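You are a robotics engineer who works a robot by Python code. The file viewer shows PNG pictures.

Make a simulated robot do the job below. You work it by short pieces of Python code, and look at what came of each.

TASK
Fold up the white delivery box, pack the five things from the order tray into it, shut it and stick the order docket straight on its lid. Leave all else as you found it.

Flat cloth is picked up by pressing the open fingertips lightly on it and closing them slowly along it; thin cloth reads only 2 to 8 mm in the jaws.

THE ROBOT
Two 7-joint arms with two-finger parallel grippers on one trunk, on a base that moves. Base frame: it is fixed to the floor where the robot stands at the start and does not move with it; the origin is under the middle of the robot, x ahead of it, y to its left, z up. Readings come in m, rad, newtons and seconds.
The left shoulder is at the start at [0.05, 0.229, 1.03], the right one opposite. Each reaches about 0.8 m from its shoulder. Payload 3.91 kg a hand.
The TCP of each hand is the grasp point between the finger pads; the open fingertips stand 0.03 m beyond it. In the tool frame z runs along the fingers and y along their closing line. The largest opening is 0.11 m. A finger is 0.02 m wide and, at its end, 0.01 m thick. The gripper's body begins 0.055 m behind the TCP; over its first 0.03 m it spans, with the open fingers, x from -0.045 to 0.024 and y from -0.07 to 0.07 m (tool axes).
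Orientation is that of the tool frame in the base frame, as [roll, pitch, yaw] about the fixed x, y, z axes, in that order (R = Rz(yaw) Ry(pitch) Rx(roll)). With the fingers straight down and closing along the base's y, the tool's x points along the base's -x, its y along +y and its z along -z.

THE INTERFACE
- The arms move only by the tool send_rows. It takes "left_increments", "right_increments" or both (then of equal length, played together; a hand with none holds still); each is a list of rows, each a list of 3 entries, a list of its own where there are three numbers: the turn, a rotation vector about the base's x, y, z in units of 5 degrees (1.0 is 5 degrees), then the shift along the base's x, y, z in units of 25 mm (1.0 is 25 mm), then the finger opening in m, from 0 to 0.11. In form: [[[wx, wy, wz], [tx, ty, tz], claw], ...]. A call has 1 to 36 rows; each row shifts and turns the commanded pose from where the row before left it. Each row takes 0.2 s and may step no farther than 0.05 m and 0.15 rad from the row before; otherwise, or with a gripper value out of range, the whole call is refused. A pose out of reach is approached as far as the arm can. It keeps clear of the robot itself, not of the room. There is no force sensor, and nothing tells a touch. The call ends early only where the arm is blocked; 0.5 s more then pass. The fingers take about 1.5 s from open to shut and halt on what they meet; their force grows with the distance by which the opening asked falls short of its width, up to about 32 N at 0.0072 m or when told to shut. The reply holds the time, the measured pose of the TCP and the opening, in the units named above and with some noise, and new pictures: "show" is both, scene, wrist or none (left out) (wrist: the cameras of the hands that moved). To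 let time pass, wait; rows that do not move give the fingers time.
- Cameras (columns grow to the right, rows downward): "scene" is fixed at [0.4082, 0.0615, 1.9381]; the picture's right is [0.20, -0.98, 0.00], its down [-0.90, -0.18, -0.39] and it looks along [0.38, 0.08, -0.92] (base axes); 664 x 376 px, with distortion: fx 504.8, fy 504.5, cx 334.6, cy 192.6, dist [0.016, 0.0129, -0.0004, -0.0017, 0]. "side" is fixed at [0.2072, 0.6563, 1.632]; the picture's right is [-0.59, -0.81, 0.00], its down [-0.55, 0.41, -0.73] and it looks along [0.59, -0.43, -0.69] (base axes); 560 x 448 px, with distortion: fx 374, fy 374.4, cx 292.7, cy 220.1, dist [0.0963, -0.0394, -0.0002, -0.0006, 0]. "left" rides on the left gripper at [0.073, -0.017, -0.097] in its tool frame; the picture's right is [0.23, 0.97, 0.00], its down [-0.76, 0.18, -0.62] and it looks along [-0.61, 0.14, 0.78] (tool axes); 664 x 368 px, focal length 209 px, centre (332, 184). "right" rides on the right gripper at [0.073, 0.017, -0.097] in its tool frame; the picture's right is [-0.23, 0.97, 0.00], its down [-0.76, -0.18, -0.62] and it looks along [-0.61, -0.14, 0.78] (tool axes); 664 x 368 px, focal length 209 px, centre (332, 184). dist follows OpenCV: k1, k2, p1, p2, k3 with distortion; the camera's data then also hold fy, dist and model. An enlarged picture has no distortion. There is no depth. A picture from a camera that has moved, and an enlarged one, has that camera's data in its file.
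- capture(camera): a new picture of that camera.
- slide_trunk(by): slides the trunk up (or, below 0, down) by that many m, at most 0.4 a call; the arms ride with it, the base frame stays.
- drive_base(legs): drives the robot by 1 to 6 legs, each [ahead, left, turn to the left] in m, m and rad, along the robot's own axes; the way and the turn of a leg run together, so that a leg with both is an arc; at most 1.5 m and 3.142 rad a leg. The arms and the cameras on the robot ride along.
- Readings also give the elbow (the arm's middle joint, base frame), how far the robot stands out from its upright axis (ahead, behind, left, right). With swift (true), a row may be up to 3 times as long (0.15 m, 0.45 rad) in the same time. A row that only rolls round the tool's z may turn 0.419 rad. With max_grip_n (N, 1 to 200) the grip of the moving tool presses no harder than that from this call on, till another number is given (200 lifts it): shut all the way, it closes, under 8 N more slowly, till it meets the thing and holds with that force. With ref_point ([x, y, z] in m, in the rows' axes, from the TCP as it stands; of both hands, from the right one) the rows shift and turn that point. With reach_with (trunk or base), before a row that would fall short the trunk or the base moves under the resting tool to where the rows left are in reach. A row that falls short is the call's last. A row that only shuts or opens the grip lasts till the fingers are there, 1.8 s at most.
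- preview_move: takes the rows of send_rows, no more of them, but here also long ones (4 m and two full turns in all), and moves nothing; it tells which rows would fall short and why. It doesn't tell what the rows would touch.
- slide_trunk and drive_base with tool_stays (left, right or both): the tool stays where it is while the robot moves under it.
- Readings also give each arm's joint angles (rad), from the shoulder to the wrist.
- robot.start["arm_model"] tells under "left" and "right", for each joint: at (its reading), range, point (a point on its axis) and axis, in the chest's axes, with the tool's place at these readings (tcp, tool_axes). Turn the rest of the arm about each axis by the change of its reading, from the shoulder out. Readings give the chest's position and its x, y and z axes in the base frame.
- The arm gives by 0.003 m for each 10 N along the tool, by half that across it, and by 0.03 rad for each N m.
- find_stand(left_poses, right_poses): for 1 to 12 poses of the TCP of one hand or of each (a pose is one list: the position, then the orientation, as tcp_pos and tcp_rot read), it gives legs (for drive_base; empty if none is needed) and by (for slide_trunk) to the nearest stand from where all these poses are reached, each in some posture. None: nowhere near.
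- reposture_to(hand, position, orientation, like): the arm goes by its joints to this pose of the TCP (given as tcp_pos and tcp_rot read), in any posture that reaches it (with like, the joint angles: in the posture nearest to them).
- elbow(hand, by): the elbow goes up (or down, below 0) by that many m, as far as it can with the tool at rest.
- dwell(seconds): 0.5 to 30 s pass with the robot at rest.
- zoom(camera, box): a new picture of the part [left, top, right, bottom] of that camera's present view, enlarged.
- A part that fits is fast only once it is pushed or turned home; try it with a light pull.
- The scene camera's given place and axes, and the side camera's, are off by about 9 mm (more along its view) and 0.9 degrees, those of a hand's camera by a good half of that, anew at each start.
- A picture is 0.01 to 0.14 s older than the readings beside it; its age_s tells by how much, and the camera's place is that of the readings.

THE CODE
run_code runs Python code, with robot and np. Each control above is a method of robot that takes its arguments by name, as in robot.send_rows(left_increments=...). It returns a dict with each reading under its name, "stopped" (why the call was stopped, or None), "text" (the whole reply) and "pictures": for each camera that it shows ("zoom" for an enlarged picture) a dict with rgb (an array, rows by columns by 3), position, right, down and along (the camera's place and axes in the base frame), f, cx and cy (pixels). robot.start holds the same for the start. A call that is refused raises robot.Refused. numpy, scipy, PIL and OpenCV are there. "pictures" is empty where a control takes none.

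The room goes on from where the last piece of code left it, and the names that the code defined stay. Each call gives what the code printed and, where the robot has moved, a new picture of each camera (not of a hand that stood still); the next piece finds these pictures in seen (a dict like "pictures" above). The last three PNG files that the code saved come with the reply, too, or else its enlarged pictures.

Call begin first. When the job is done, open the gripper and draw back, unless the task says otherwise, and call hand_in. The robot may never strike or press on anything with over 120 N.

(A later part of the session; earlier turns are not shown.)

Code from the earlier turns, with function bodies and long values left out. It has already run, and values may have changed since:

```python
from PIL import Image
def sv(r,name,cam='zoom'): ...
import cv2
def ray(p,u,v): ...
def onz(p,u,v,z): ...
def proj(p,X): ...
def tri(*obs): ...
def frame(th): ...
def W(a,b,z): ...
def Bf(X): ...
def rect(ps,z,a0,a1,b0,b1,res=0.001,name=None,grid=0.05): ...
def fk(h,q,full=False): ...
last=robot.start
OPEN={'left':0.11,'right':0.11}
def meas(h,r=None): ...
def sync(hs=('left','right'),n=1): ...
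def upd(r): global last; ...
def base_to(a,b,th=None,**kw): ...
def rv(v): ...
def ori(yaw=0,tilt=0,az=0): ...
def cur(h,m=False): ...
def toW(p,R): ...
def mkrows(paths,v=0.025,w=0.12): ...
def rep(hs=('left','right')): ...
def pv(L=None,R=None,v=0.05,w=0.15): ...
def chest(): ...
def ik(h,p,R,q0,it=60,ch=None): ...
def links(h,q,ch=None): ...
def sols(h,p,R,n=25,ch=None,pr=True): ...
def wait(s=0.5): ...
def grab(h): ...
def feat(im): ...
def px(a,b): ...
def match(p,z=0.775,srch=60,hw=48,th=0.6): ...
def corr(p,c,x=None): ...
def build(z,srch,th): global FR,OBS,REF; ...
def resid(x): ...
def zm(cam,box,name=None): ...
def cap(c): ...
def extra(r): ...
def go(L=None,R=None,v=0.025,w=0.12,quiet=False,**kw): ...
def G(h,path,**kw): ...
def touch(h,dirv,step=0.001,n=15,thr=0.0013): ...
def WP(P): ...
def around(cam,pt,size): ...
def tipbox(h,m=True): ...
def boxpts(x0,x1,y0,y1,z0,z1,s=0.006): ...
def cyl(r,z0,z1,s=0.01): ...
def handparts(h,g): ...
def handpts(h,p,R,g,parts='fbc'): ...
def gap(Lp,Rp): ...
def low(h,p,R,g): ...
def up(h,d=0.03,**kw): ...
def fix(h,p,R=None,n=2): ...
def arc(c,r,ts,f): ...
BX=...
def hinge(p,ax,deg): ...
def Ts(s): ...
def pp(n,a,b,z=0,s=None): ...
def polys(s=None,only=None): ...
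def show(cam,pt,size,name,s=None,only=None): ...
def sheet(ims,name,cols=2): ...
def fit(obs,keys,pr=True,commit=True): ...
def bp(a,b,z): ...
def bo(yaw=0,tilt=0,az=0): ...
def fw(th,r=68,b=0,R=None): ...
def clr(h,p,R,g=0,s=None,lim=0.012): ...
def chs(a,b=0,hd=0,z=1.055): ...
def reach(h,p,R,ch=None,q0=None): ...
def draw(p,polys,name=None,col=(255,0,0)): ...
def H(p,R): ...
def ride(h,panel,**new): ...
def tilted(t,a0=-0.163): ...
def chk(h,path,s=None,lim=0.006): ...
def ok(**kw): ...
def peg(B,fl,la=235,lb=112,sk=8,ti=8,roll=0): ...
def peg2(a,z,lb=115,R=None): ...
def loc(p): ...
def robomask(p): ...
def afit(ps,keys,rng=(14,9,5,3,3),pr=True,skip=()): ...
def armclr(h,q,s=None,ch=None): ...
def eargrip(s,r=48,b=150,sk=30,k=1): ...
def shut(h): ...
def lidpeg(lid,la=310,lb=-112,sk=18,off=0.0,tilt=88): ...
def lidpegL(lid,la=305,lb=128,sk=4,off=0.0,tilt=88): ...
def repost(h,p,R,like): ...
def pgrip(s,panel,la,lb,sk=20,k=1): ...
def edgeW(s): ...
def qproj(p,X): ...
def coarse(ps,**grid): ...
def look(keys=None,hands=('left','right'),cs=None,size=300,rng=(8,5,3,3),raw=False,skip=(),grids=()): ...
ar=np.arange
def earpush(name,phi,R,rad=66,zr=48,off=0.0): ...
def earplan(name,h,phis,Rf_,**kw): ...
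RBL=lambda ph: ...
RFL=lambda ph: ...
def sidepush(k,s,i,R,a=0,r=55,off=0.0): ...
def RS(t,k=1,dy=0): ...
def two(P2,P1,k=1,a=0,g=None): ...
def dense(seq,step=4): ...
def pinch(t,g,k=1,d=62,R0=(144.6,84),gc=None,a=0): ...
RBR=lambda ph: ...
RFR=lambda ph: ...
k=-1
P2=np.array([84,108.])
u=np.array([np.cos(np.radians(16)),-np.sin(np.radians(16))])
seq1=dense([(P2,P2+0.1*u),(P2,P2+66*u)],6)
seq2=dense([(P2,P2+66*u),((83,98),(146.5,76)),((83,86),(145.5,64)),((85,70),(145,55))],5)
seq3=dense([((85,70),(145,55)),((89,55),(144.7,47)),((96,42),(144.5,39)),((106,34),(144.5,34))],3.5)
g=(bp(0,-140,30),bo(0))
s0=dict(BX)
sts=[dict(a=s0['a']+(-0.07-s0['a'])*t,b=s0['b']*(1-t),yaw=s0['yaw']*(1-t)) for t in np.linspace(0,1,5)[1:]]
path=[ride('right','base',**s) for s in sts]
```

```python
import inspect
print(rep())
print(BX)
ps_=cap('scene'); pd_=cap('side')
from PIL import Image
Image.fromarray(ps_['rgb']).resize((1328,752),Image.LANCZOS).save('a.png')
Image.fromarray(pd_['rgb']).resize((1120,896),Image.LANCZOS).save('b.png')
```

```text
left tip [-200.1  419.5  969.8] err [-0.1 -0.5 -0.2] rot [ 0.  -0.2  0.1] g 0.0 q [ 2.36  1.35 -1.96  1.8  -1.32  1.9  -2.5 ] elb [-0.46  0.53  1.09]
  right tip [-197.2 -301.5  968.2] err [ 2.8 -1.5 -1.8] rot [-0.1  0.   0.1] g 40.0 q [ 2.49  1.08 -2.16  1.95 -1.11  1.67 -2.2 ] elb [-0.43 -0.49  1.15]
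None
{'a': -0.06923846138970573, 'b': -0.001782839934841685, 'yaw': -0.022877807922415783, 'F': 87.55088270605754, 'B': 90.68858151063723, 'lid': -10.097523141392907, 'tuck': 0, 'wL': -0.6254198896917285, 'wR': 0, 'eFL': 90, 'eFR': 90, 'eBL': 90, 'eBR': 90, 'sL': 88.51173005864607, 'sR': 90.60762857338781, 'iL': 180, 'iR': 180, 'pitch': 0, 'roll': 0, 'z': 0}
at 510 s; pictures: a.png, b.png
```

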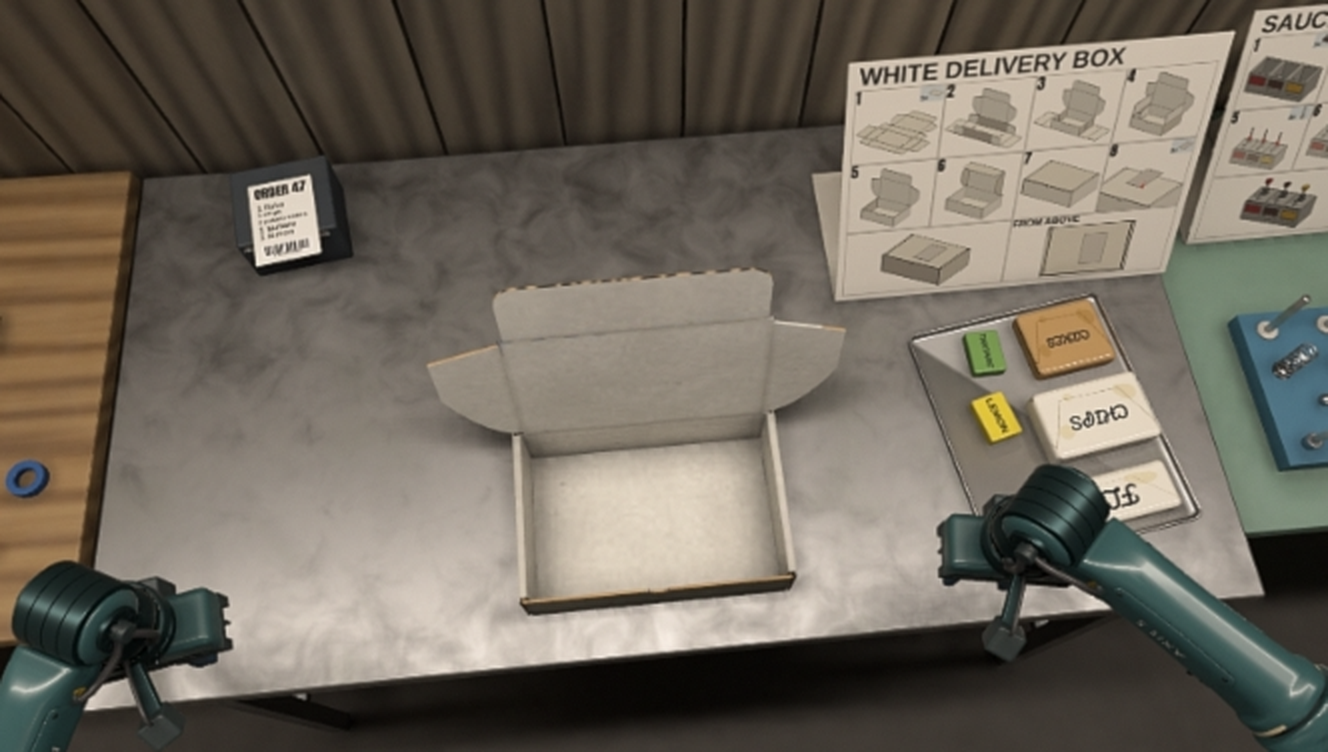

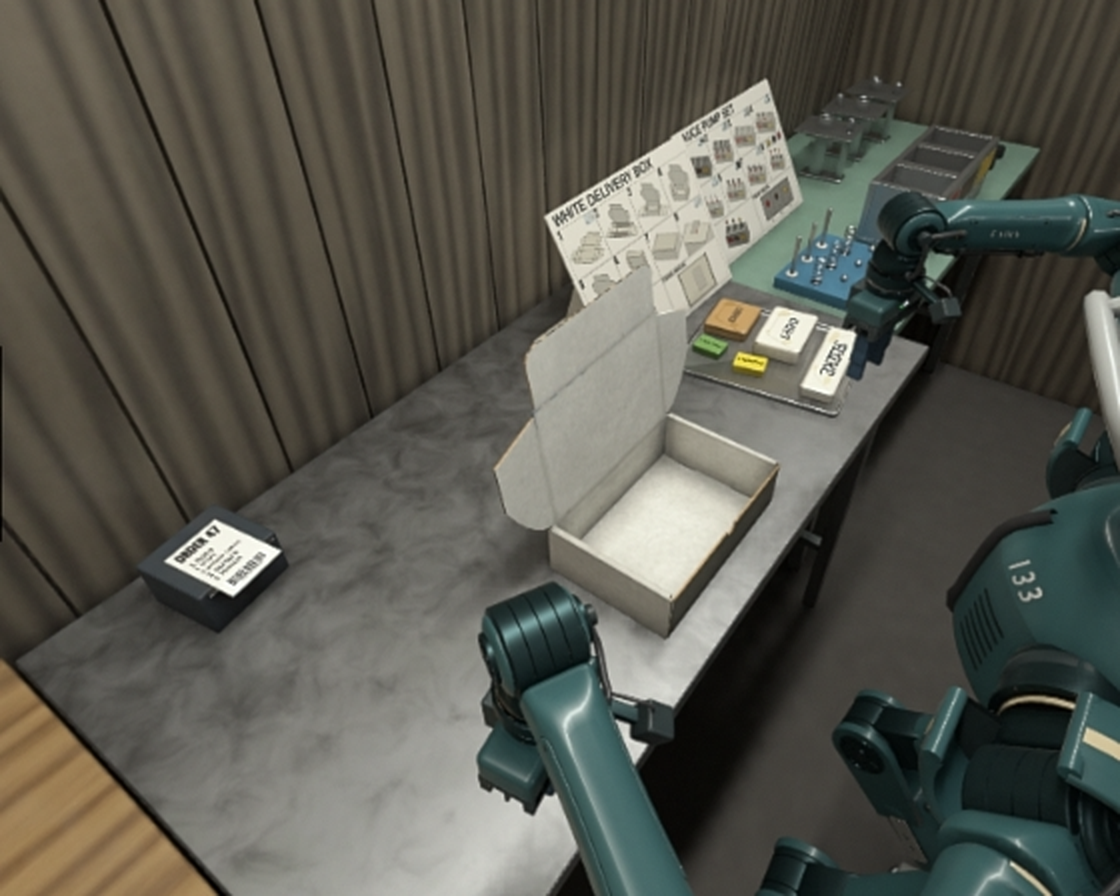

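```python
z1=zm('scene',[415,35,620,150],'a.png')
z2=zm('scene',[460,70,600,120],'b.png')
z3=zm('scene',[420,100,590,148],'c.png')
print(z1['rgb'].shape)
```

```text
(377, 664, 3)
at 510 s; pictures: a.png, b.png, c.png
```

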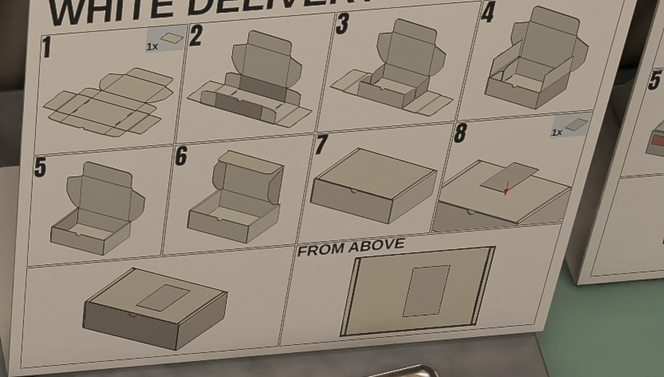

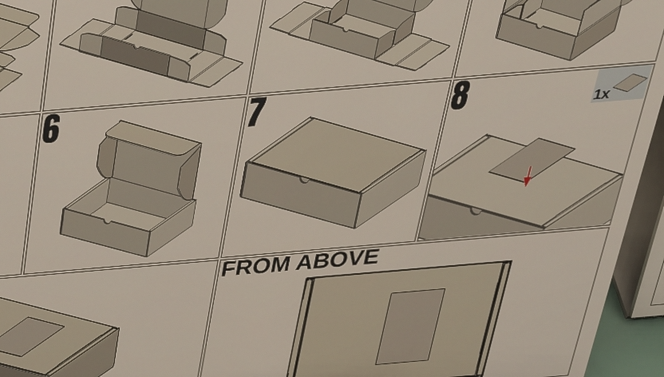

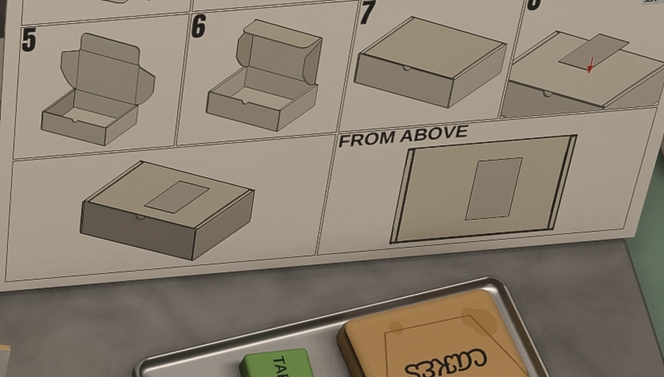

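```python
print(ok(R=[((-0.22,-0.22,1.0),ori(-10),0.1)]))
go(R=[((-0.22,-0.22,1.0),ori(-10),0.1)])
wait()
t1=zm('scene',around('scene',(0,-0.5,0.82),240),'a.png')
t2=zm('side',around('side',(0,-0.5,0.82),130),'b.png')
r1=rect(t1,0.84,-0.17,0.21,-0.68,-0.30,0.0006)
r2=rect(t2,0.84,-0.17,0.21,-0.68,-0.30,0.0006)
Image.fromarray(np.hstack([r1,r2])).save('c.png')
```

```text
2 every row is in reach
True
  right tip [-219.  -221.4  998. ] err [ 1.  -1.4 -2. ] rot [-0.6 -0.  -0. ] g 100.5 q [ 2.52  0.88 -2.06  2.   -0.96  1.62 -2.  ] elb [-0.4  -0.46  1.19]
at 512 s; pictures: scene, right, side, a.png, b.png, c.png
```

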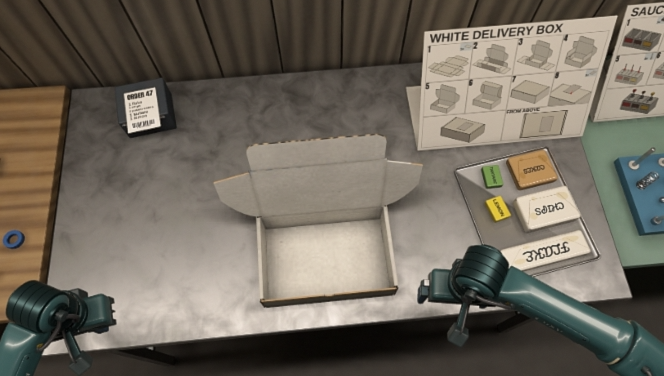

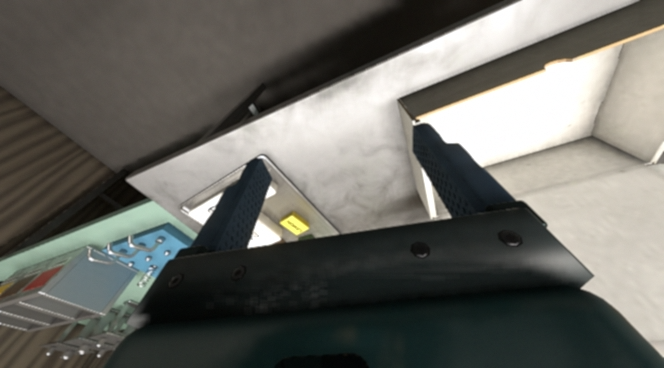

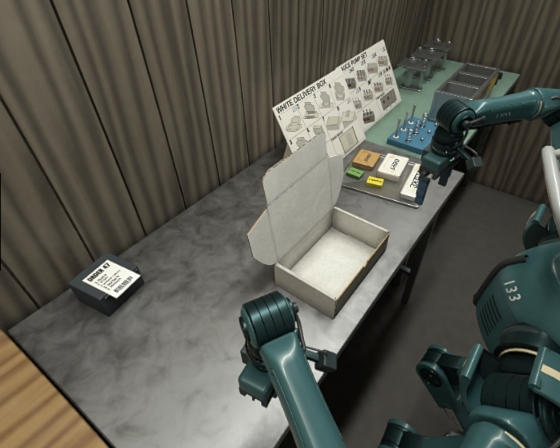

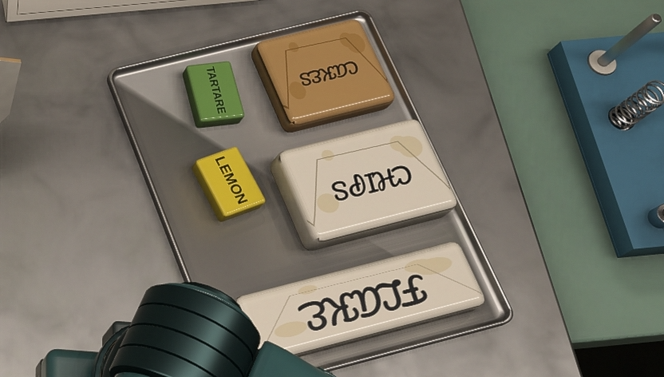

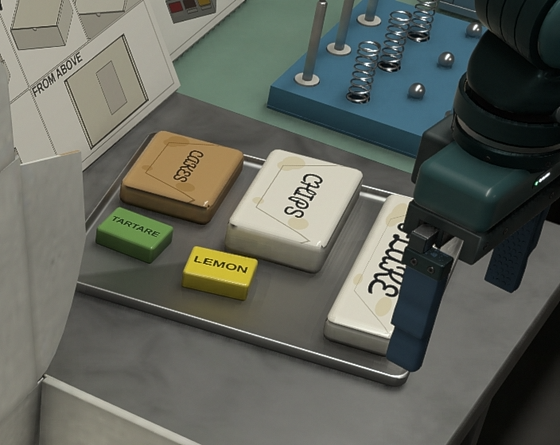

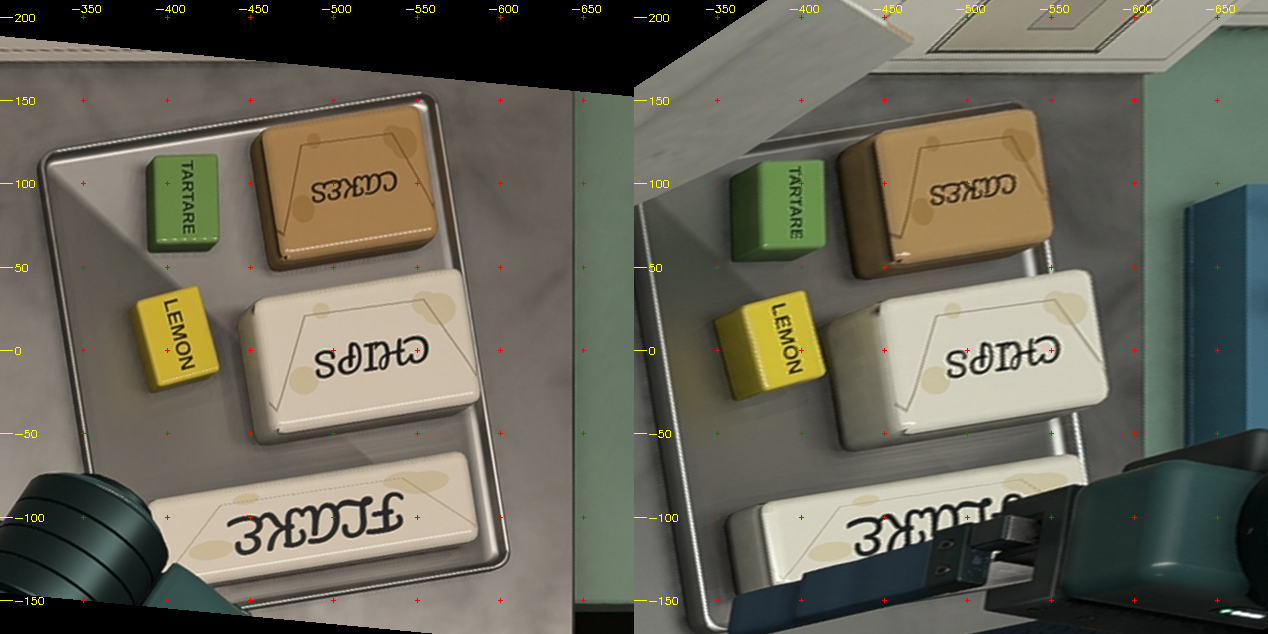

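```python
P_=[((-0.2,-0.1,1.03),ori(-10),0.1)]
print(ok(R=P_), chk('right',P_))
go(R=[((-0.24,-0.10,1.03),ori(-10),0.1)])
wait()
t1=zm('scene',around('scene',(0,-0.5,0.82),240))
t2=zm('side',around('side',(0,-0.5,0.82),130))
P_=[((-0.20,-0.30,1.03),ori(-10),0.1),((-0.05,-0.46,1.0),ori(0),0.11)]
print(ok(R=P_), chk('right',P_))
go(R=P_); wait()
t3=cap('right')
def gr(im): return cv2.GaussianBlur(cv2.cvtColor(im,cv2.COLOR_RGB2GRAY).astype(np.float32),(0,0),1.2)
ROI={'tart':(0.075,0.115,-0.422,-0.402),'lemon':(-0.01,0.03,-0.418,-0.396),'cakes':(0.075,0.12,-0.545,-0.48),'chips':(-0.03,0.02,-0.565,-0.485),'flake':(-0.125,-0.085,-0.55,-0.43)}
for n,(a0,a1,b0,b1) in ROI.items():
    best=[]
    for z in np.arange(0.812,0.86,0.001):
        c=(a0+a1)/2,(b0+b1)/2
        # keep the patch fixed in the scene picture
        u_,v_=proj(t1,W(c[0],c[1],0.84))[0]; c2=Bf(onz(t1,u_,v_,z)); da,db=c2[0]-c[0],c2[1]-c[1]
        A1=gr(rect(t1,z,a0+da,a1+da,b0+db,b1+db,0.0005,grid=0)); A2=gr(rect(t2,z,a0+da,a1+da,b0+db,b1+db,0.0005,grid=0))
        best.append((np.corrcoef(A1.ravel(),A2.ravel())[0,1],z))
    print(n,max(best))
Image.fromarray(t3['rgb']).resize((1328,736),Image.LANCZOS).save('a.png')
r1=rect(t1,0.835,-0.17,0.21,-0.68,-0.30,0.0006)
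r2=rect(t3,0.835,-0.17,0.21,-0.68,-0.30,0.0006)
Image.fromarray(np.hstack([r1,r2])).save('c.png')
```

```text
3 every row is in reach
  chk 7 []
True []
  right tip [-238.3 -100.  1029.1] err [ 1.7  0.  -0.9] rot [-0.5  0.1 -0. ] g 100.5 q [ 2.52  0.54 -1.94  1.9  -0.77  1.52 -1.78] elb [-0.37 -0.37  1.25]
10 right hand would fall short: row 10 (row 10: joint 7 at its end (1 is at the shoulder); short by 0.019 m and 0.017 rad; another posture of the arm reaches the last pose; with reach_with the robot looks for a place from which the rows are in reach)
  chk 23 []
False []
NOTE ['right hand out of reach, approached as far as the arm can: row 18 (row 18: joint 7 at its end (1 is at the shoulder); short by 0.02 m and 0.017 rad)']
  right tip [ -62.  -445.8 1001.4] err [-12.   14.2   1.4] rot [-0.5  0.1 -0.7] g 109.7 q [ 2.09  0.9  -1.83  1.03 -1.38  1.87 -3.01] elb [-0.35 -0.46  1.13]
Traceback (most recent call last):
  File "code101", line 9, in <module>
    go(R=P_); wait()
    ~~^^^^^^
  File "code16", line 15, in go
    rep(hs); sync(hs); raise RuntimeError('stopped')
                       ^^^^^^^^^^^^^^^^^^^^^^^^^^^^^
RuntimeError: stopped
at 518 s; pictures: scene, right, side, 681_zoom.png, 682_zoom.png
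```

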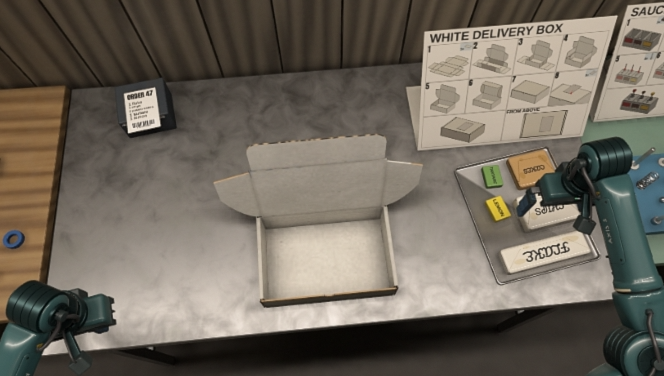

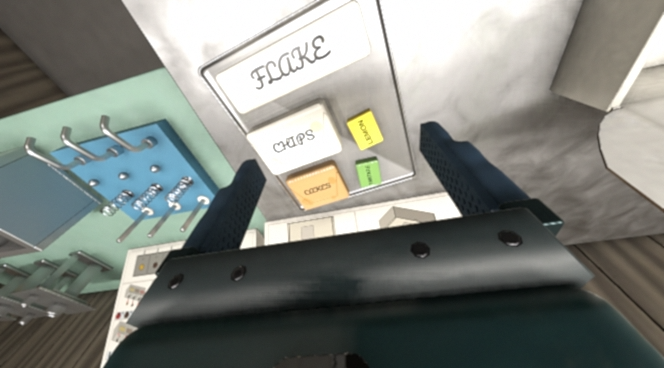

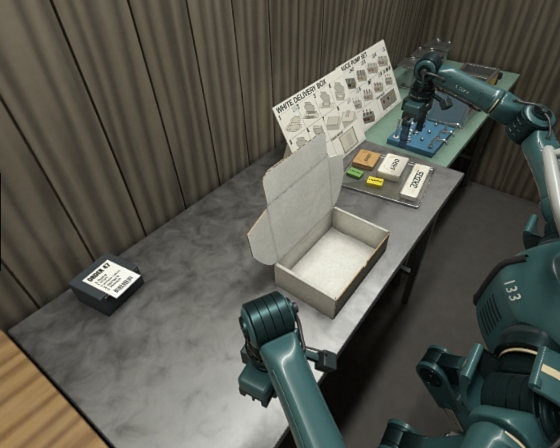

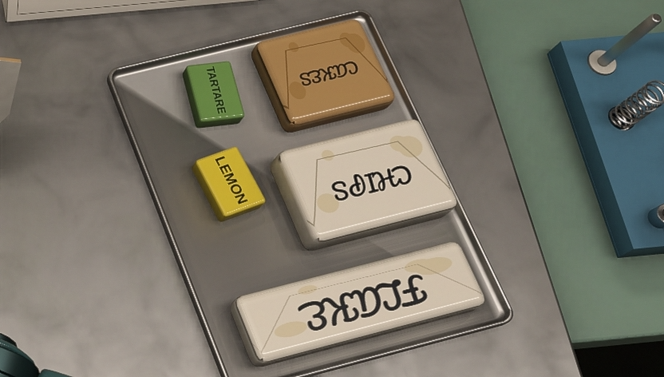

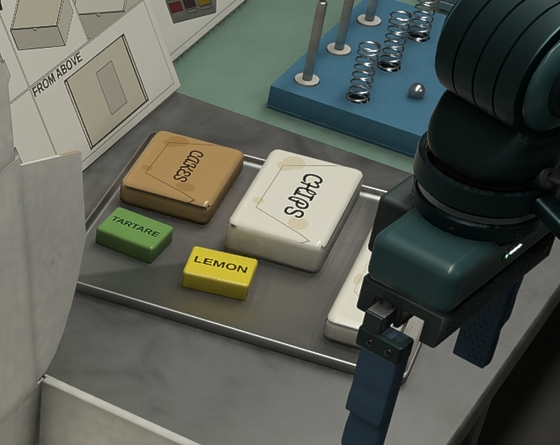

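```python
t2=zm('side',around('side',(0,-0.5,0.82),130))
t3=zm('right',[180,0,440,220*0+260*368/664]); t4=zm('right',[200,90,440,90+240*368/664])
def gr(im): return cv2.GaussianBlur(cv2.cvtColor(im,cv2.COLOR_RGB2GRAY).astype(np.float32),(0,0),1.2)
ROI={'tart':(0.075,0.115,-0.422,-0.402),'lemon':(-0.01,0.03,-0.418,-0.396),'cakes':(0.075,0.12,-0.545,-0.48),'chips':(-0.03,0.02,-0.565,-0.485),'flake':(-0.125,-0.085,-0.55,-0.43)}
for n,(a0,a1,b0,b1) in ROI.items():
    best=[]
    for z in np.arange(0.812,0.86,0.001):
        c=(a0+a1)/2,(b0+b1)/2
        u_,v_=proj(t1,W(c[0],c[1],0.84))[0]; c2=Bf(onz(t1,u_,v_,z)); da,db=c2[0]-c[0],c2[1]-c[1]
        A1=gr(rect(t1,z,a0+da,a1+da,b0+db,b1+db,0.0005,grid=0)); A2=gr(rect(t2,z,a0+da,a1+da,b0+db,b1+db,0.0005,grid=0))
        best.append((np.corrcoef(A1.ravel(),A2.ravel())[0,1],z))
    print(n,max(best))
for z,nm in((0.825,'a.png'),(0.835,'b.png'),(0.845,'c.png')):
    r1=rect(t1,z,-0.17,0.17,-0.62,-0.32,0.0006)
    r2=rect([t3,t4],z,-0.17,0.17,-0.62,-0.32,0.0006)
    r3=rect(t2,z,-0.17,0.17,-0.62,-0.32,0.0006)
    Image.fromarray(np.hstack([r1,r2,r3])).save(nm)
```

```text
tart (np.float64(0.9501850726169294), np.float64(0.8230000000000001))
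lemon (np.float64(0.9432492654165968), np.float64(0.8230000000000001))
cakes (np.float64(0.9434832798978191), np.float64(0.8300000000000001))
chips (np.float64(0.9210344223740473), np.float64(0.8390000000000001))
flake (np.float64(0.9711957156666213), np.float64(0.8310000000000001))
at 518 s; pictures: a.png, b.png, c.png
```

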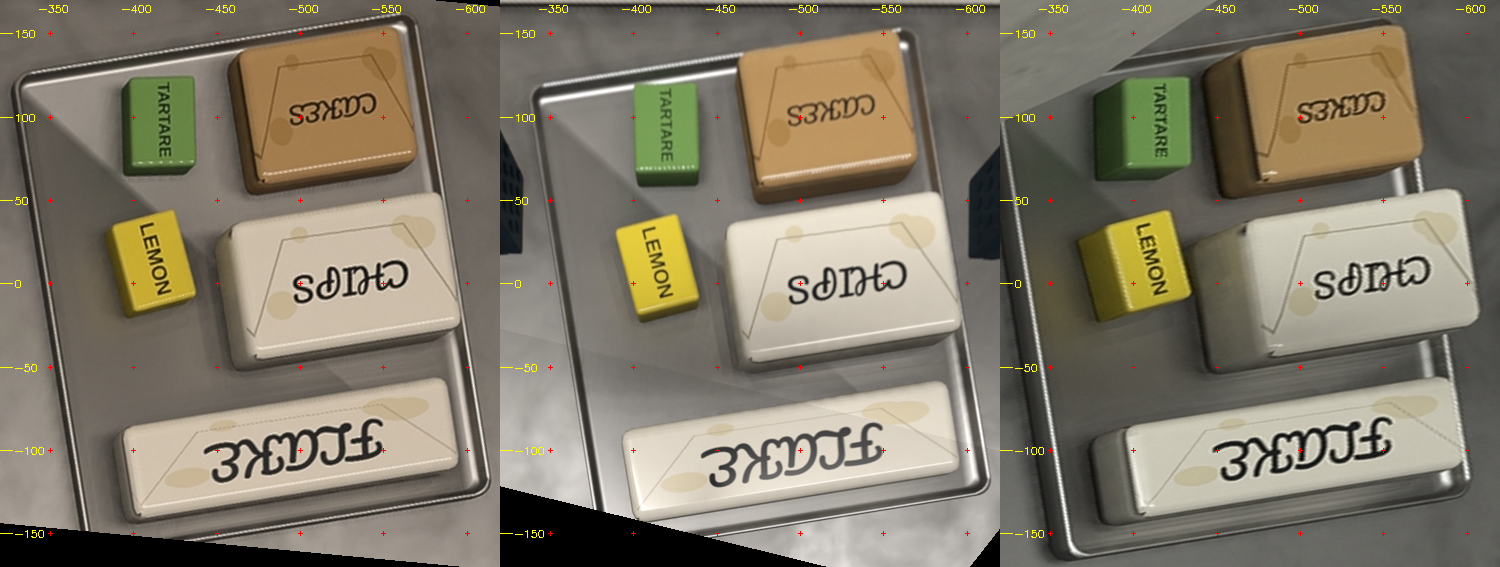

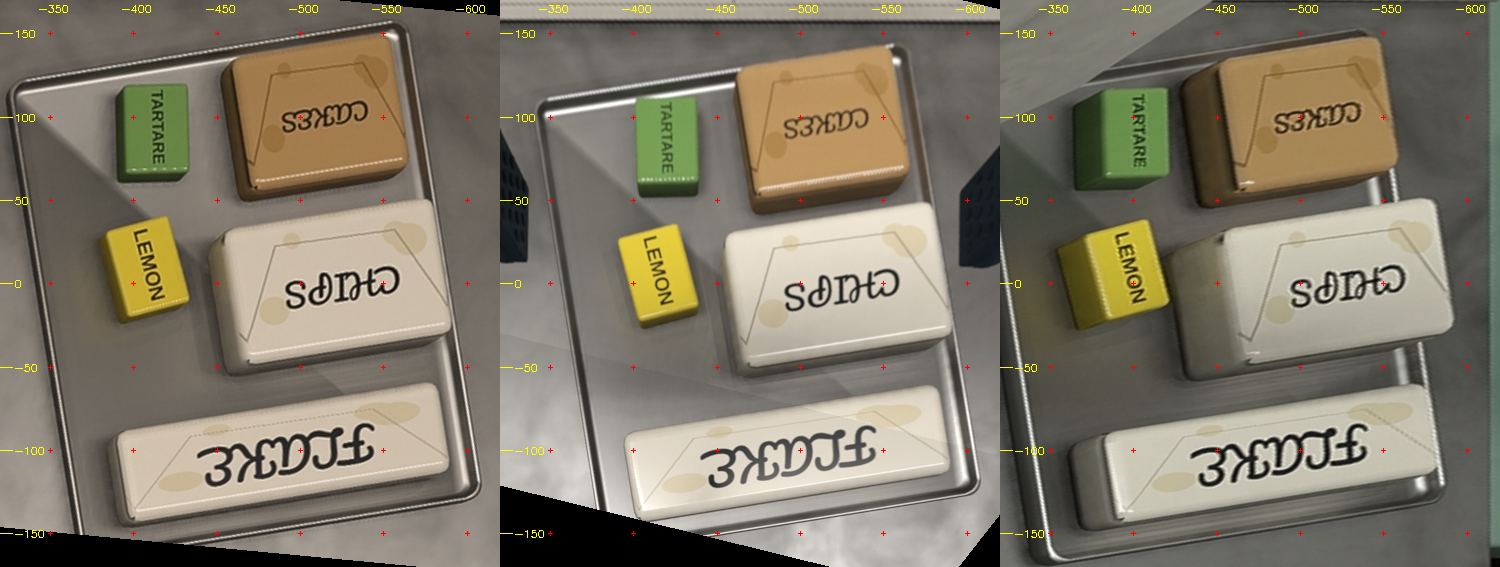

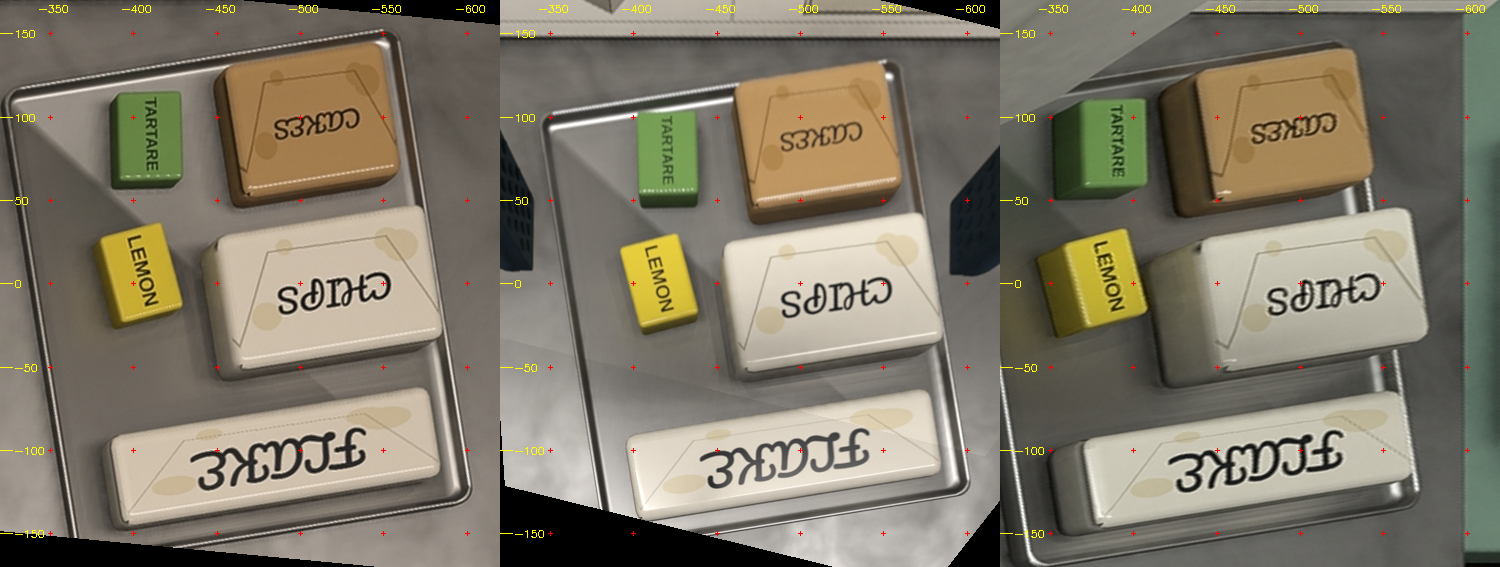

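```python
IT={'flake':dict(c=(-0.1005,-0.4925),top=0.831,yaw=8.8,L=0.196,w=0.055),
    'chips':dict(c=(-0.0015,-0.5205),top=0.839,yaw=8.7,L=0.127,w=0.083),
    'cakes':dict(c=(0.104,-0.515),top=0.830,yaw=8.5,L=0.097,w=0.081),
    'tart':dict(c=(0.0965,-0.4195),top=0.823,yaw=1.3,L=0.054,w=0.038),
    'lemon':dict(c=(0.0135,-0.414),top=0.823,yaw=13.5,L=0.054,w=0.038)}
for base in [(-0.53,-0.17),(-0.53,-0.25),(-0.55,-0.2)]:
    ch=chs(*base,0,1.04); print(base)
    for n in ['flake','chips','cakes']:
        for z in (0.812,0.93):
            print(' ',n,z,reach('right',IT[n]['c']+(z,),ori(IT[n]['yaw']-90),ch))
    for nm,p_,R_ in [('fl',bp(18,0,15),bo(-90)),('fl hi',bp(0,0,130),bo(-90)),('ch',bp(-25,-43,20),bo(-90)),('ck',bp(-17,65,15),bo(0)),('ck hi',bp(-17,65,130),bo(0)),('ckR',bp(-17,-65,15),bo(0)),('chL',bp(-25,43,20),bo(-90)),('chL hi',bp(-25,43,130),bo(-90))]:
        print(' ',nm,reach('right',p_,R_,ch))
print({k:v for k,v in last.items() if k not in('pictures','text')})
```

```text
(-0.53, -0.17)
  flake 0.812 ('e 0 m 0.57', array([ 1.89,  1.13, -1.99,  1.89, -1.48,  1.41, -1.01]), array([-0.34, -0.67,  1.08]))
  flake 0.93 ('e 0 m 0.34', array([ 2.11,  1.1 , -1.9 ,  1.82, -1.3 ,  1.67, -1.03]), array([-0.34, -0.67,  1.12]))
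  chips 0.812 ('e 0 m 0.60', array([ 1.8 ,  0.9 , -1.96,  1.39, -1.39,  1.4 , -1.28]), array([-0.28, -0.63,  1.08]))
  chips 0.93 ('e 0 m 0.36', array([ 2.  ,  0.87, -1.9 ,  1.32, -1.31,  1.64, -1.31]), array([-0.28, -0.62,  1.12]))
  cakes 0.812 ('e 0 m 0.54', array([ 1.65,  0.47, -1.9 ,  0.59, -1.29,  1.47, -1.63]), array([-0.2 , -0.52,  1.06]))
  cakes 0.93 ('e 0 m 0.31', array([ 1.82,  0.38, -1.88,  0.41, -1.29,  1.7 , -1.71]), array([-0.19, -0.5 ,  1.11]))
  fl ('e 0 m 0.00', array([ 1.67, -0.4 , -1.8 ,  0.73, -1.31,  1.46, -0.47]), array([-0.2 , -0.26,  1.06]))
  fl hi ('e 0 m 0.00', array([ 1.97, -0.4 , -1.85,  0.75, -1.01,  1.56, -0.47]), array([-0.22, -0.26,  1.14]))
  ch ('e 0 m 0.21', array([ 1.82, -0.19, -1.9 ,  1.21, -1.19,  1.32, -0.26]), array([-0.19, -0.32,  1.11]))
  ck ('e 64 m 0.00', array([ 1.7 , -0.4 , -1.85,  0.87, -1.25,  1.38, -1.83]), array([-0.2 , -0.26,  1.07]))
  ck hi ('e 79 m 0.00', array([ 1.93, -0.4 , -1.74,  0.72, -1.12,  1.53, -1.86]), array([-0.22, -0.26,  1.13]))
  ckR ('e 0 m 0.30', array([ 1.76, -0.1 , -1.83,  1.27, -1.31,  1.37, -1.82]), array([-0.18, -0.35,  1.09]))
  chL ('e 39 m 0.00', array([ 1.48, -0.4 , -1.41,  0.83, -1.76,  1.64, -0.26]), array([-0.2 , -0.26,  1.02]))
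  chL hi ('e 43 m 0.00', array([ 1.97, -0.4 , -1.82,  0.82, -1.01,  1.51, -0.33]), array([-0.22, -0.26,  1.14]))
(-0.53, -0.25)
  flake 0.812 ('e 0 m 0.58', array([ 1.88,  0.94, -1.98,  1.93, -1.46,  1.36, -0.78]), array([-0.29, -0.72,  1.09]))
  flake 0.93 ('e 0 m 0.41', array([ 2.1 ,  0.92, -1.89,  1.87, -1.24,  1.59, -0.83]), array([-0.3 , -0.71,  1.14]))
  chips 0.812 ('e 0 m 0.61', array([ 1.81,  0.77, -1.96,  1.46, -1.38,  1.37, -1.08]), array([-0.25, -0.68,  1.09]))
  chips 0.93 ('e 0 m 0.40', array([ 2.  ,  0.75, -1.89,  1.4 , -1.26,  1.6 , -1.12]), array([-0.26, -0.68,  1.13]))
  cakes 0.812 ('e 0 m 0.56', array([ 1.67,  0.4 , -1.91,  0.72, -1.28,  1.45, -1.43]), array([-0.19, -0.58,  1.06]))
  cakes 0.93 ('e 0 m 0.34', array([ 1.84,  0.34, -1.87,  0.59, -1.26,  1.67, -1.49]), array([-0.19, -0.56,  1.11]))
  fl ('e 95 m 0.00', array([ 1.62, -0.4 , -1.66,  0.67, -1.48,  1.43, -0.3 ]), array([-0.2 , -0.34,  1.05]))
  fl hi ('e 76 m 0.00', array([ 1.78, -0.4 , -1.53,  0.72, -1.4 ,  1.62, -0.28]), array([-0.21, -0.34,  1.1 ]))
  ch ('e 30 m 0.00', array([ 1.47, -0.4 , -1.39,  0.85, -1.79,  1.65, -0.27]), array([-0.2 , -0.34,  1.02]))
  ck ('e 184 m 0.00', array([ 1.63, -0.4 , -1.73,  0.71, -1.42,  1.39, -1.64]), array([-0.2 , -0.34,  1.05]))
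  ck hi ('e 178 m 0.00', array([ 1.92, -0.4 , -1.78,  0.7 , -1.1 ,  1.42, -1.7 ]), array([-0.22, -0.34,  1.13]))
  ckR ('e 0 m 0.00', array([ 1.71, -0.4 , -1.82,  0.87, -1.27,  1.42, -1.91]), array([-0.2 , -0.34,  1.07]))
  chL ('e 154 m 0.00', array([ 1.66, -0.4 , -1.79,  0.77, -1.34,  1.4 , -0.1 ]), array([-0.2 , -0.34,  1.06]))
  chL hi ('e 110 m 0.00', array([ 1.79, -0.4 , -1.54,  0.79, -1.38,  1.56, -0.15]), array([-0.21, -0.34,  1.1 ]))
(-0.55, -0.2)
  flake 0.812 ('e 0 m 0.58', array([ 1.87,  1.02, -1.98,  1.83, -1.46,  1.38, -0.96]), array([-0.33, -0.68,  1.09]))
  flake 0.93 ('e 0 m 0.38', array([ 2.09,  0.99, -1.9 ,  1.76, -1.28,  1.63, -0.99]), array([-0.34, -0.68,  1.13]))
  chips 0.812 ('e 0 m 0.61', array([ 1.78,  0.8 , -1.95,  1.32, -1.37,  1.39, -1.25]), array([-0.27, -0.64,  1.08]))
  chips 0.93 ('e 0 m 0.38', array([ 1.97,  0.77, -1.89,  1.25, -1.29,  1.63, -1.28]), array([-0.28, -0.63,  1.13]))
  cakes 0.812 ('e 0 m 0.23', array([ 1.6 ,  0.26, -1.88,  0.26, -1.27,  1.52, -1.73]), array([-0.2 , -0.49,  1.04]))
  cakes 0.93 ('e 9 m 0.32', array([ 1.81,  0.31, -1.89,  0.36, -1.26,  1.69, -1.68]), array([-0.21, -0.51,  1.1 ]))
  fl ('e 39 m 0.00', array([ 1.61, -0.4 , -1.65,  0.63, -1.49,  1.48, -0.45]), array([-0.22, -0.29,  1.05]))
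  fl hi ('e 48 m 0.00', array([ 1.9 , -0.4 , -1.77,  0.65, -1.12,  1.57, -0.45]), array([-0.24, -0.29,  1.13]))
  ch ('e 0 m 0.08', array([ 1.78, -0.32, -1.91,  0.97, -1.17,  1.37, -0.36]), array([-0.22, -0.31,  1.09]))
  ck ('e 92 m 0.00', array([ 1.7 , -0.4 , -1.87,  0.85, -1.24,  1.33, -1.83]), array([-0.22, -0.29,  1.07]))
  ck hi ('e 120 m 0.00', array([ 1.91, -0.4 , -1.76,  0.67, -1.13,  1.49, -1.85]), array([-0.24, -0.29,  1.13]))
  ckR ('e 0 m 0.17', array([ 1.72, -0.23, -1.83,  1.03, -1.29,  1.4 , -1.92]), array([-0.21, -0.34,  1.08]))
  chL ('e 67 m 0.00', array([ 1.62, -0.4 , -1.62,  0.76, -1.51,  1.46, -0.26]), array([-0.22, -0.29,  1.05]))
  chL hi ('e 74 m 0.00', array([ 1.97, -0.4 , -1.86,  0.81, -0.99,  1.45, -0.33]), array([-0.24, -0.29,  1.14]))
{'stopped': None, 'time': 518.4, 'left_tcp_pos': [0.4587, 0.5169, 0.9998], 'left_tcp_rot': [3.142, 0.004, -2.674], 'left_opening': 0.0, 'left_joint angles': [2.358, 1.347, -1.955, 1.801, -1.319, 1.902, -2.499], 'left_elbow': [0.1812, 0.5466, 1.0852], 'right_tcp_pos': [0.8422, -0.27, 1.0314], 'right_tcp_rot': [-3.133, -0.001, -2.861], 'right_opening': 0.1097, 'right_joint angles': [2.093, 0.897, -1.829, 1.031, -1.382, 1.869, -3.012], 'right_elbow': [0.569, -0.3654, 1.1287], 'right hand out of reach, approached as far as the arm can': 'row 18 (row 18: joint 7 at its end (1 is at the shoulder); short by 0.02 m and 0.017 rad)', "right joints allow a turn about the tool's z of": [6.109, 0.0], 'trunk travel left (down, up)': [-0.25, 0.253], 'robot x, y, heading': [0.22, 0.0088, 0.29], 'stands out': [0.564, 0.295, 0.589, 0.524], 'chest position': [0.2177, 0.008, 1.0301], 'chest axes': [[0.9583, 0.2856, 0.0], [-0.2856, 0.9583, 0.0001], [0.0, -0.0001, 1.0]]}
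at 518 s; pictures: none, as the robot has not moved
```

```python
def okgo(**kw):
    k2={k:v for k,v in kw.items() if k in 'LR'}
    if not ok(**k2): raise RuntimeError('preview short')
    return go(**kw)
okgo(R=[((-0.15,-0.33,1.0),ori(-81.2),0.075)],L=[((-0.22,0.46,0.98),ori(10),0)])
base_to(-0.532,-0.16); wait(); sync()
it=IT['flake']; pg=np.array(it['c']+(0.815,)); Rg=ori(it['yaw']-90)
okgo(R=[(pg+[0,0,0.05],Rg,0.068)]); wait(); fix('right',pg+[0,0,0.05],Rg); rep()
def itpoly(it,z=None):
    c,s_=np.cos(np.radians(it['yaw'])),np.sin(np.radians(it['yaw'])); 
    ea,eb=(it['w']/2,it['L']/2) if it['L']>0.06 else (it['L']/2,it['w']/2)
    return np.array([[it['c'][0]+c*x_*ea-s_*y_*eb,it['c'][1]+s_*x_*ea+c*y_*eb,it['top'] if z is None else z] for x_,y_ in((1,1),(1,-1),(-1,-1),(-1,1))])
t3=cap('right'); rect(t3,0.831,-0.17,0.05,-0.62,-0.36,0.0004,'a.png')
```

```text
10 every row is in reach
  left tip [-220.5  459.2  979.7] err [-0.5 -0.8 -0.3] rot [ 0.  -0.3 -0.1] g 0.0 q [ 2.39  1.44 -1.92  1.77 -1.37  2.   -2.61] elb [-0.49  0.53  1.07]
  right tip [-149.3 -330.6  999.9] err [ 0.7 -0.6 -0.1] rot [-0.2 -0.5 -0.1] g 75.7 q [ 2.22  1.05 -1.82  1.69 -1.22  1.84 -1.08] elb [-0.39 -0.49  1.13]
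base [-0.5342 -0.1587  0.    ] -0.15284819584305095
3 every row is in reach
  right tip [-102.2 -492.4  864.4] err [-1.7  0.1 -0.6] rot [-0.1  0.2 -0.1] g 70.7 q [ 1.99  1.14 -1.92  1.84 -1.4   1.56 -1.06] elb [-0.35 -0.66  1.08]
  left tip [-175.6  297.7  980.3] err [0. 0. 0.] rot [0. 0. 0.] g 0.0 q [ 2.39  1.44 -1.92  1.77 -1.37  2.   -2.61] elb [-0.44  0.38  1.07]
  right tip [ -99.4 -492.1  865. ] err [ 0.  -0.3 -1.2] rot [ 0.1 -0.   0.3] g 67.8 q [ 1.99  1.14 -1.92  1.84 -1.4   1.55 -1.07] elb [-0.35 -0.66  1.08]
at 527 s; pictures: scene, right, left, side, a.png
```

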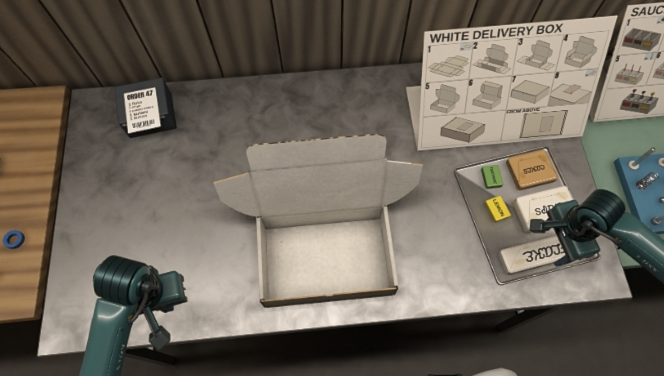

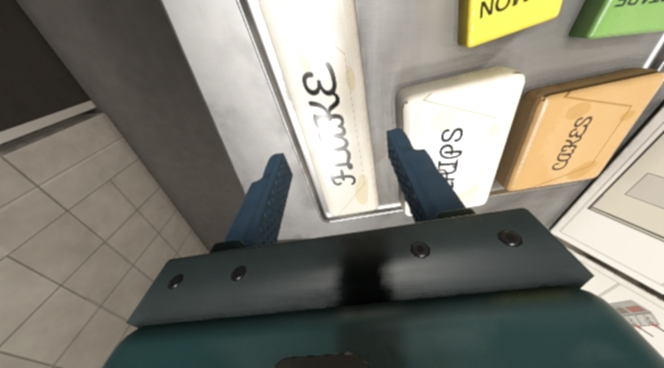

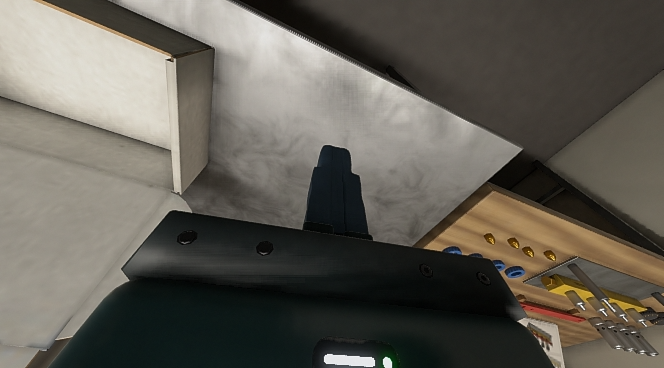

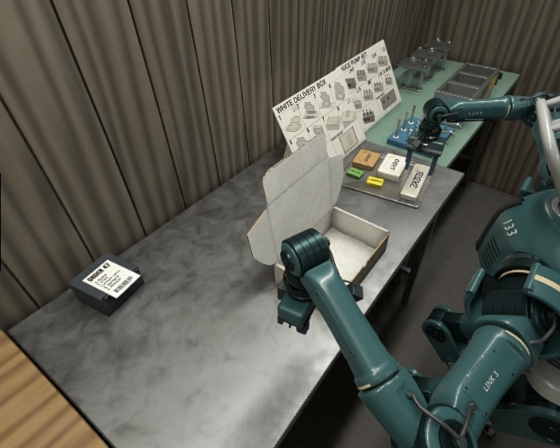

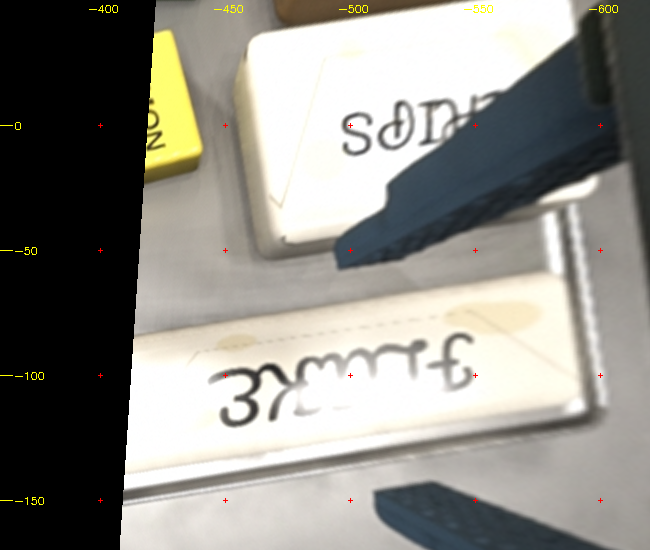

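```python
def grip(h,n=18,g=0.0):
    r=upd(robot.send_rows(**{h+'_increments':[[[0,0,0],[0,0,0],g]]},max_grip_n=n,show='none')); OPEN[h]=g
    print(h,'grip %.1f'%(last[h+'_opening']*1000), r['stopped'], extra(r))
def pick(it,Rg,zt,n=18,lift=0.12):
    pg=np.array(it['c']+(zt,))
    go(R=[(pg+[0,0,0.012],Rg)],v=0.015); fix('right',pg+[0,0,0.012],Rg)
    go(R=[(cur('right')[0]-[0,0,0.012],)],v=0.008); wait(); rep(['right'])
    grip('right',n); wait(); rep(['right']); it['gz']=cur('right',True)[0][2]
    up('right',0.02,v=0.01); up('right',lift-0.02,v=0.025)
pick(it,Rg,0.815)
show('side',cur('right')[0],120,'a.png',only=[])
```

```text
right tip [-102.3 -492.2  825.4] err [-1.8  0.3 -1.6] rot [ 0.  -0.   0.2] g 67.8 q [ 1.91  1.14 -1.94  1.85 -1.46  1.47 -1.06] elb [-0.35 -0.66  1.07]
  right tip [-101.  -492.   814.1] err [-1.2  0.6 -1.3] rot [ 0.  -0.  -0.1] g 67.8 q [ 1.88  1.14 -1.95  1.85 -1.47  1.45 -1.04] elb [-0.35 -0.66  1.07]
  right tip [-101.  -491.9  814.4] err [-1.2  0.7 -1. ] rot [ 0.  -0.  -0.1] g 67.8 q [ 1.88  1.14 -1.95  1.85 -1.47  1.45 -1.04] elb [-0.35 -0.66  1.07]
right grip 57.5 None []
  right tip [-101.1 -492.   814.5] err [-1.3  0.6 -0.9] rot [ 0.  -0.  -0.1] g 57.5 q [ 1.88  1.14 -1.95  1.85 -1.47  1.45 -1.04] elb [-0.35 -0.66  1.07]
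  right tip [-101.7 -493.6  833.7] err [-1.9 -1.  -1.7] rot [ 0.  -0.  -0.1] g 57.5 q [ 1.91  1.14 -1.92  1.84 -1.45  1.49 -1.05] elb [-0.35 -0.67  1.08]
  right tip [-100.8 -493.   933.6] err [-1.1 -0.4 -1.8] rot [ 0.  -0.  -0.1] g 57.5 q [ 2.12  1.1  -1.87  1.76 -1.3   1.71 -1.07] elb [-0.35 -0.66  1.11]
at 534 s; pictures: scene, right, side, a.png
```

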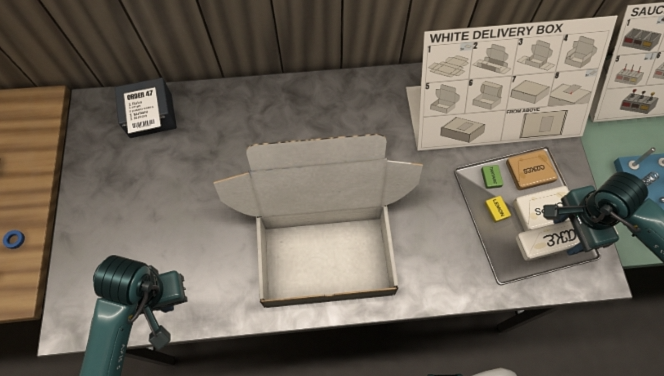

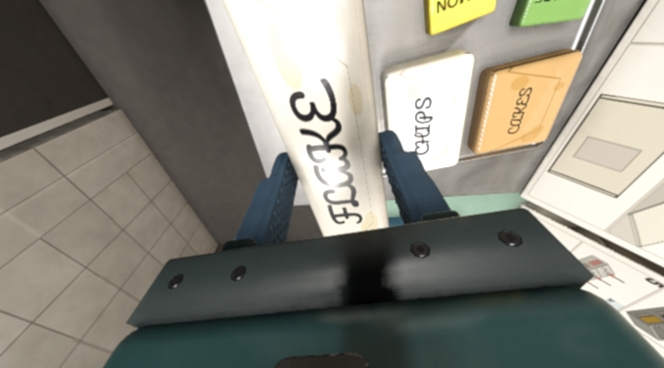

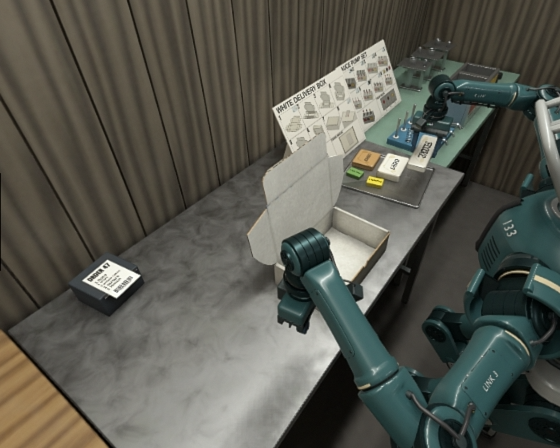

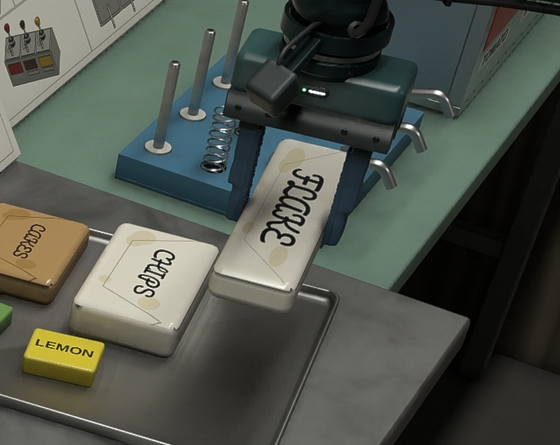

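```python
P_=[(bp(-20,-2,135),bo(-90)),(bp(14,-2,120),bo(-90))]
print(ok(R=P_+[(bp(16,-2,16),)])); chk('right',P_+[(bp(16,-2,16),)])
okgo(R=P_); wait(); rep()
ps=look('a b yaw lid',hands=('left','right'),raw=False)
```

```text
14 every row is in reach
True
  chk 33 []
11 every row is in reach
  right tip [-56.7  -3.3 918.8] err [-1.5  0.5 -1.7] rot [-0.1 -0.1  0.1] g 57.5 q [ 1.9  -0.38 -1.75  0.71 -1.15  1.61 -0.51] elb [-0.22 -0.26  1.12]
  left tip [-175.5  297.8  980.2] err [ 0.2  0.1 -0.1] rot [-0.  -0.1 -0. ] g 0.0 q [ 2.39  1.44 -1.92  1.77 -1.38  2.   -2.61] elb [-0.44  0.38  1.07]
  right tip [-56.6  -3.4 919.2] err [-1.4  0.4 -1.3] rot [-0.1 -0.1  0.1] g 57.5 q [ 1.9  -0.38 -1.75  0.71 -1.15  1.61 -0.51] elb [-0.22 -0.26  1.12]
{'a': -69.0, 'b': -1.8, 'yaw': -0.1, 'lid': -10.3} n 372 med 0.6
at 540 s; pictures: scene, right, side, a.png
```

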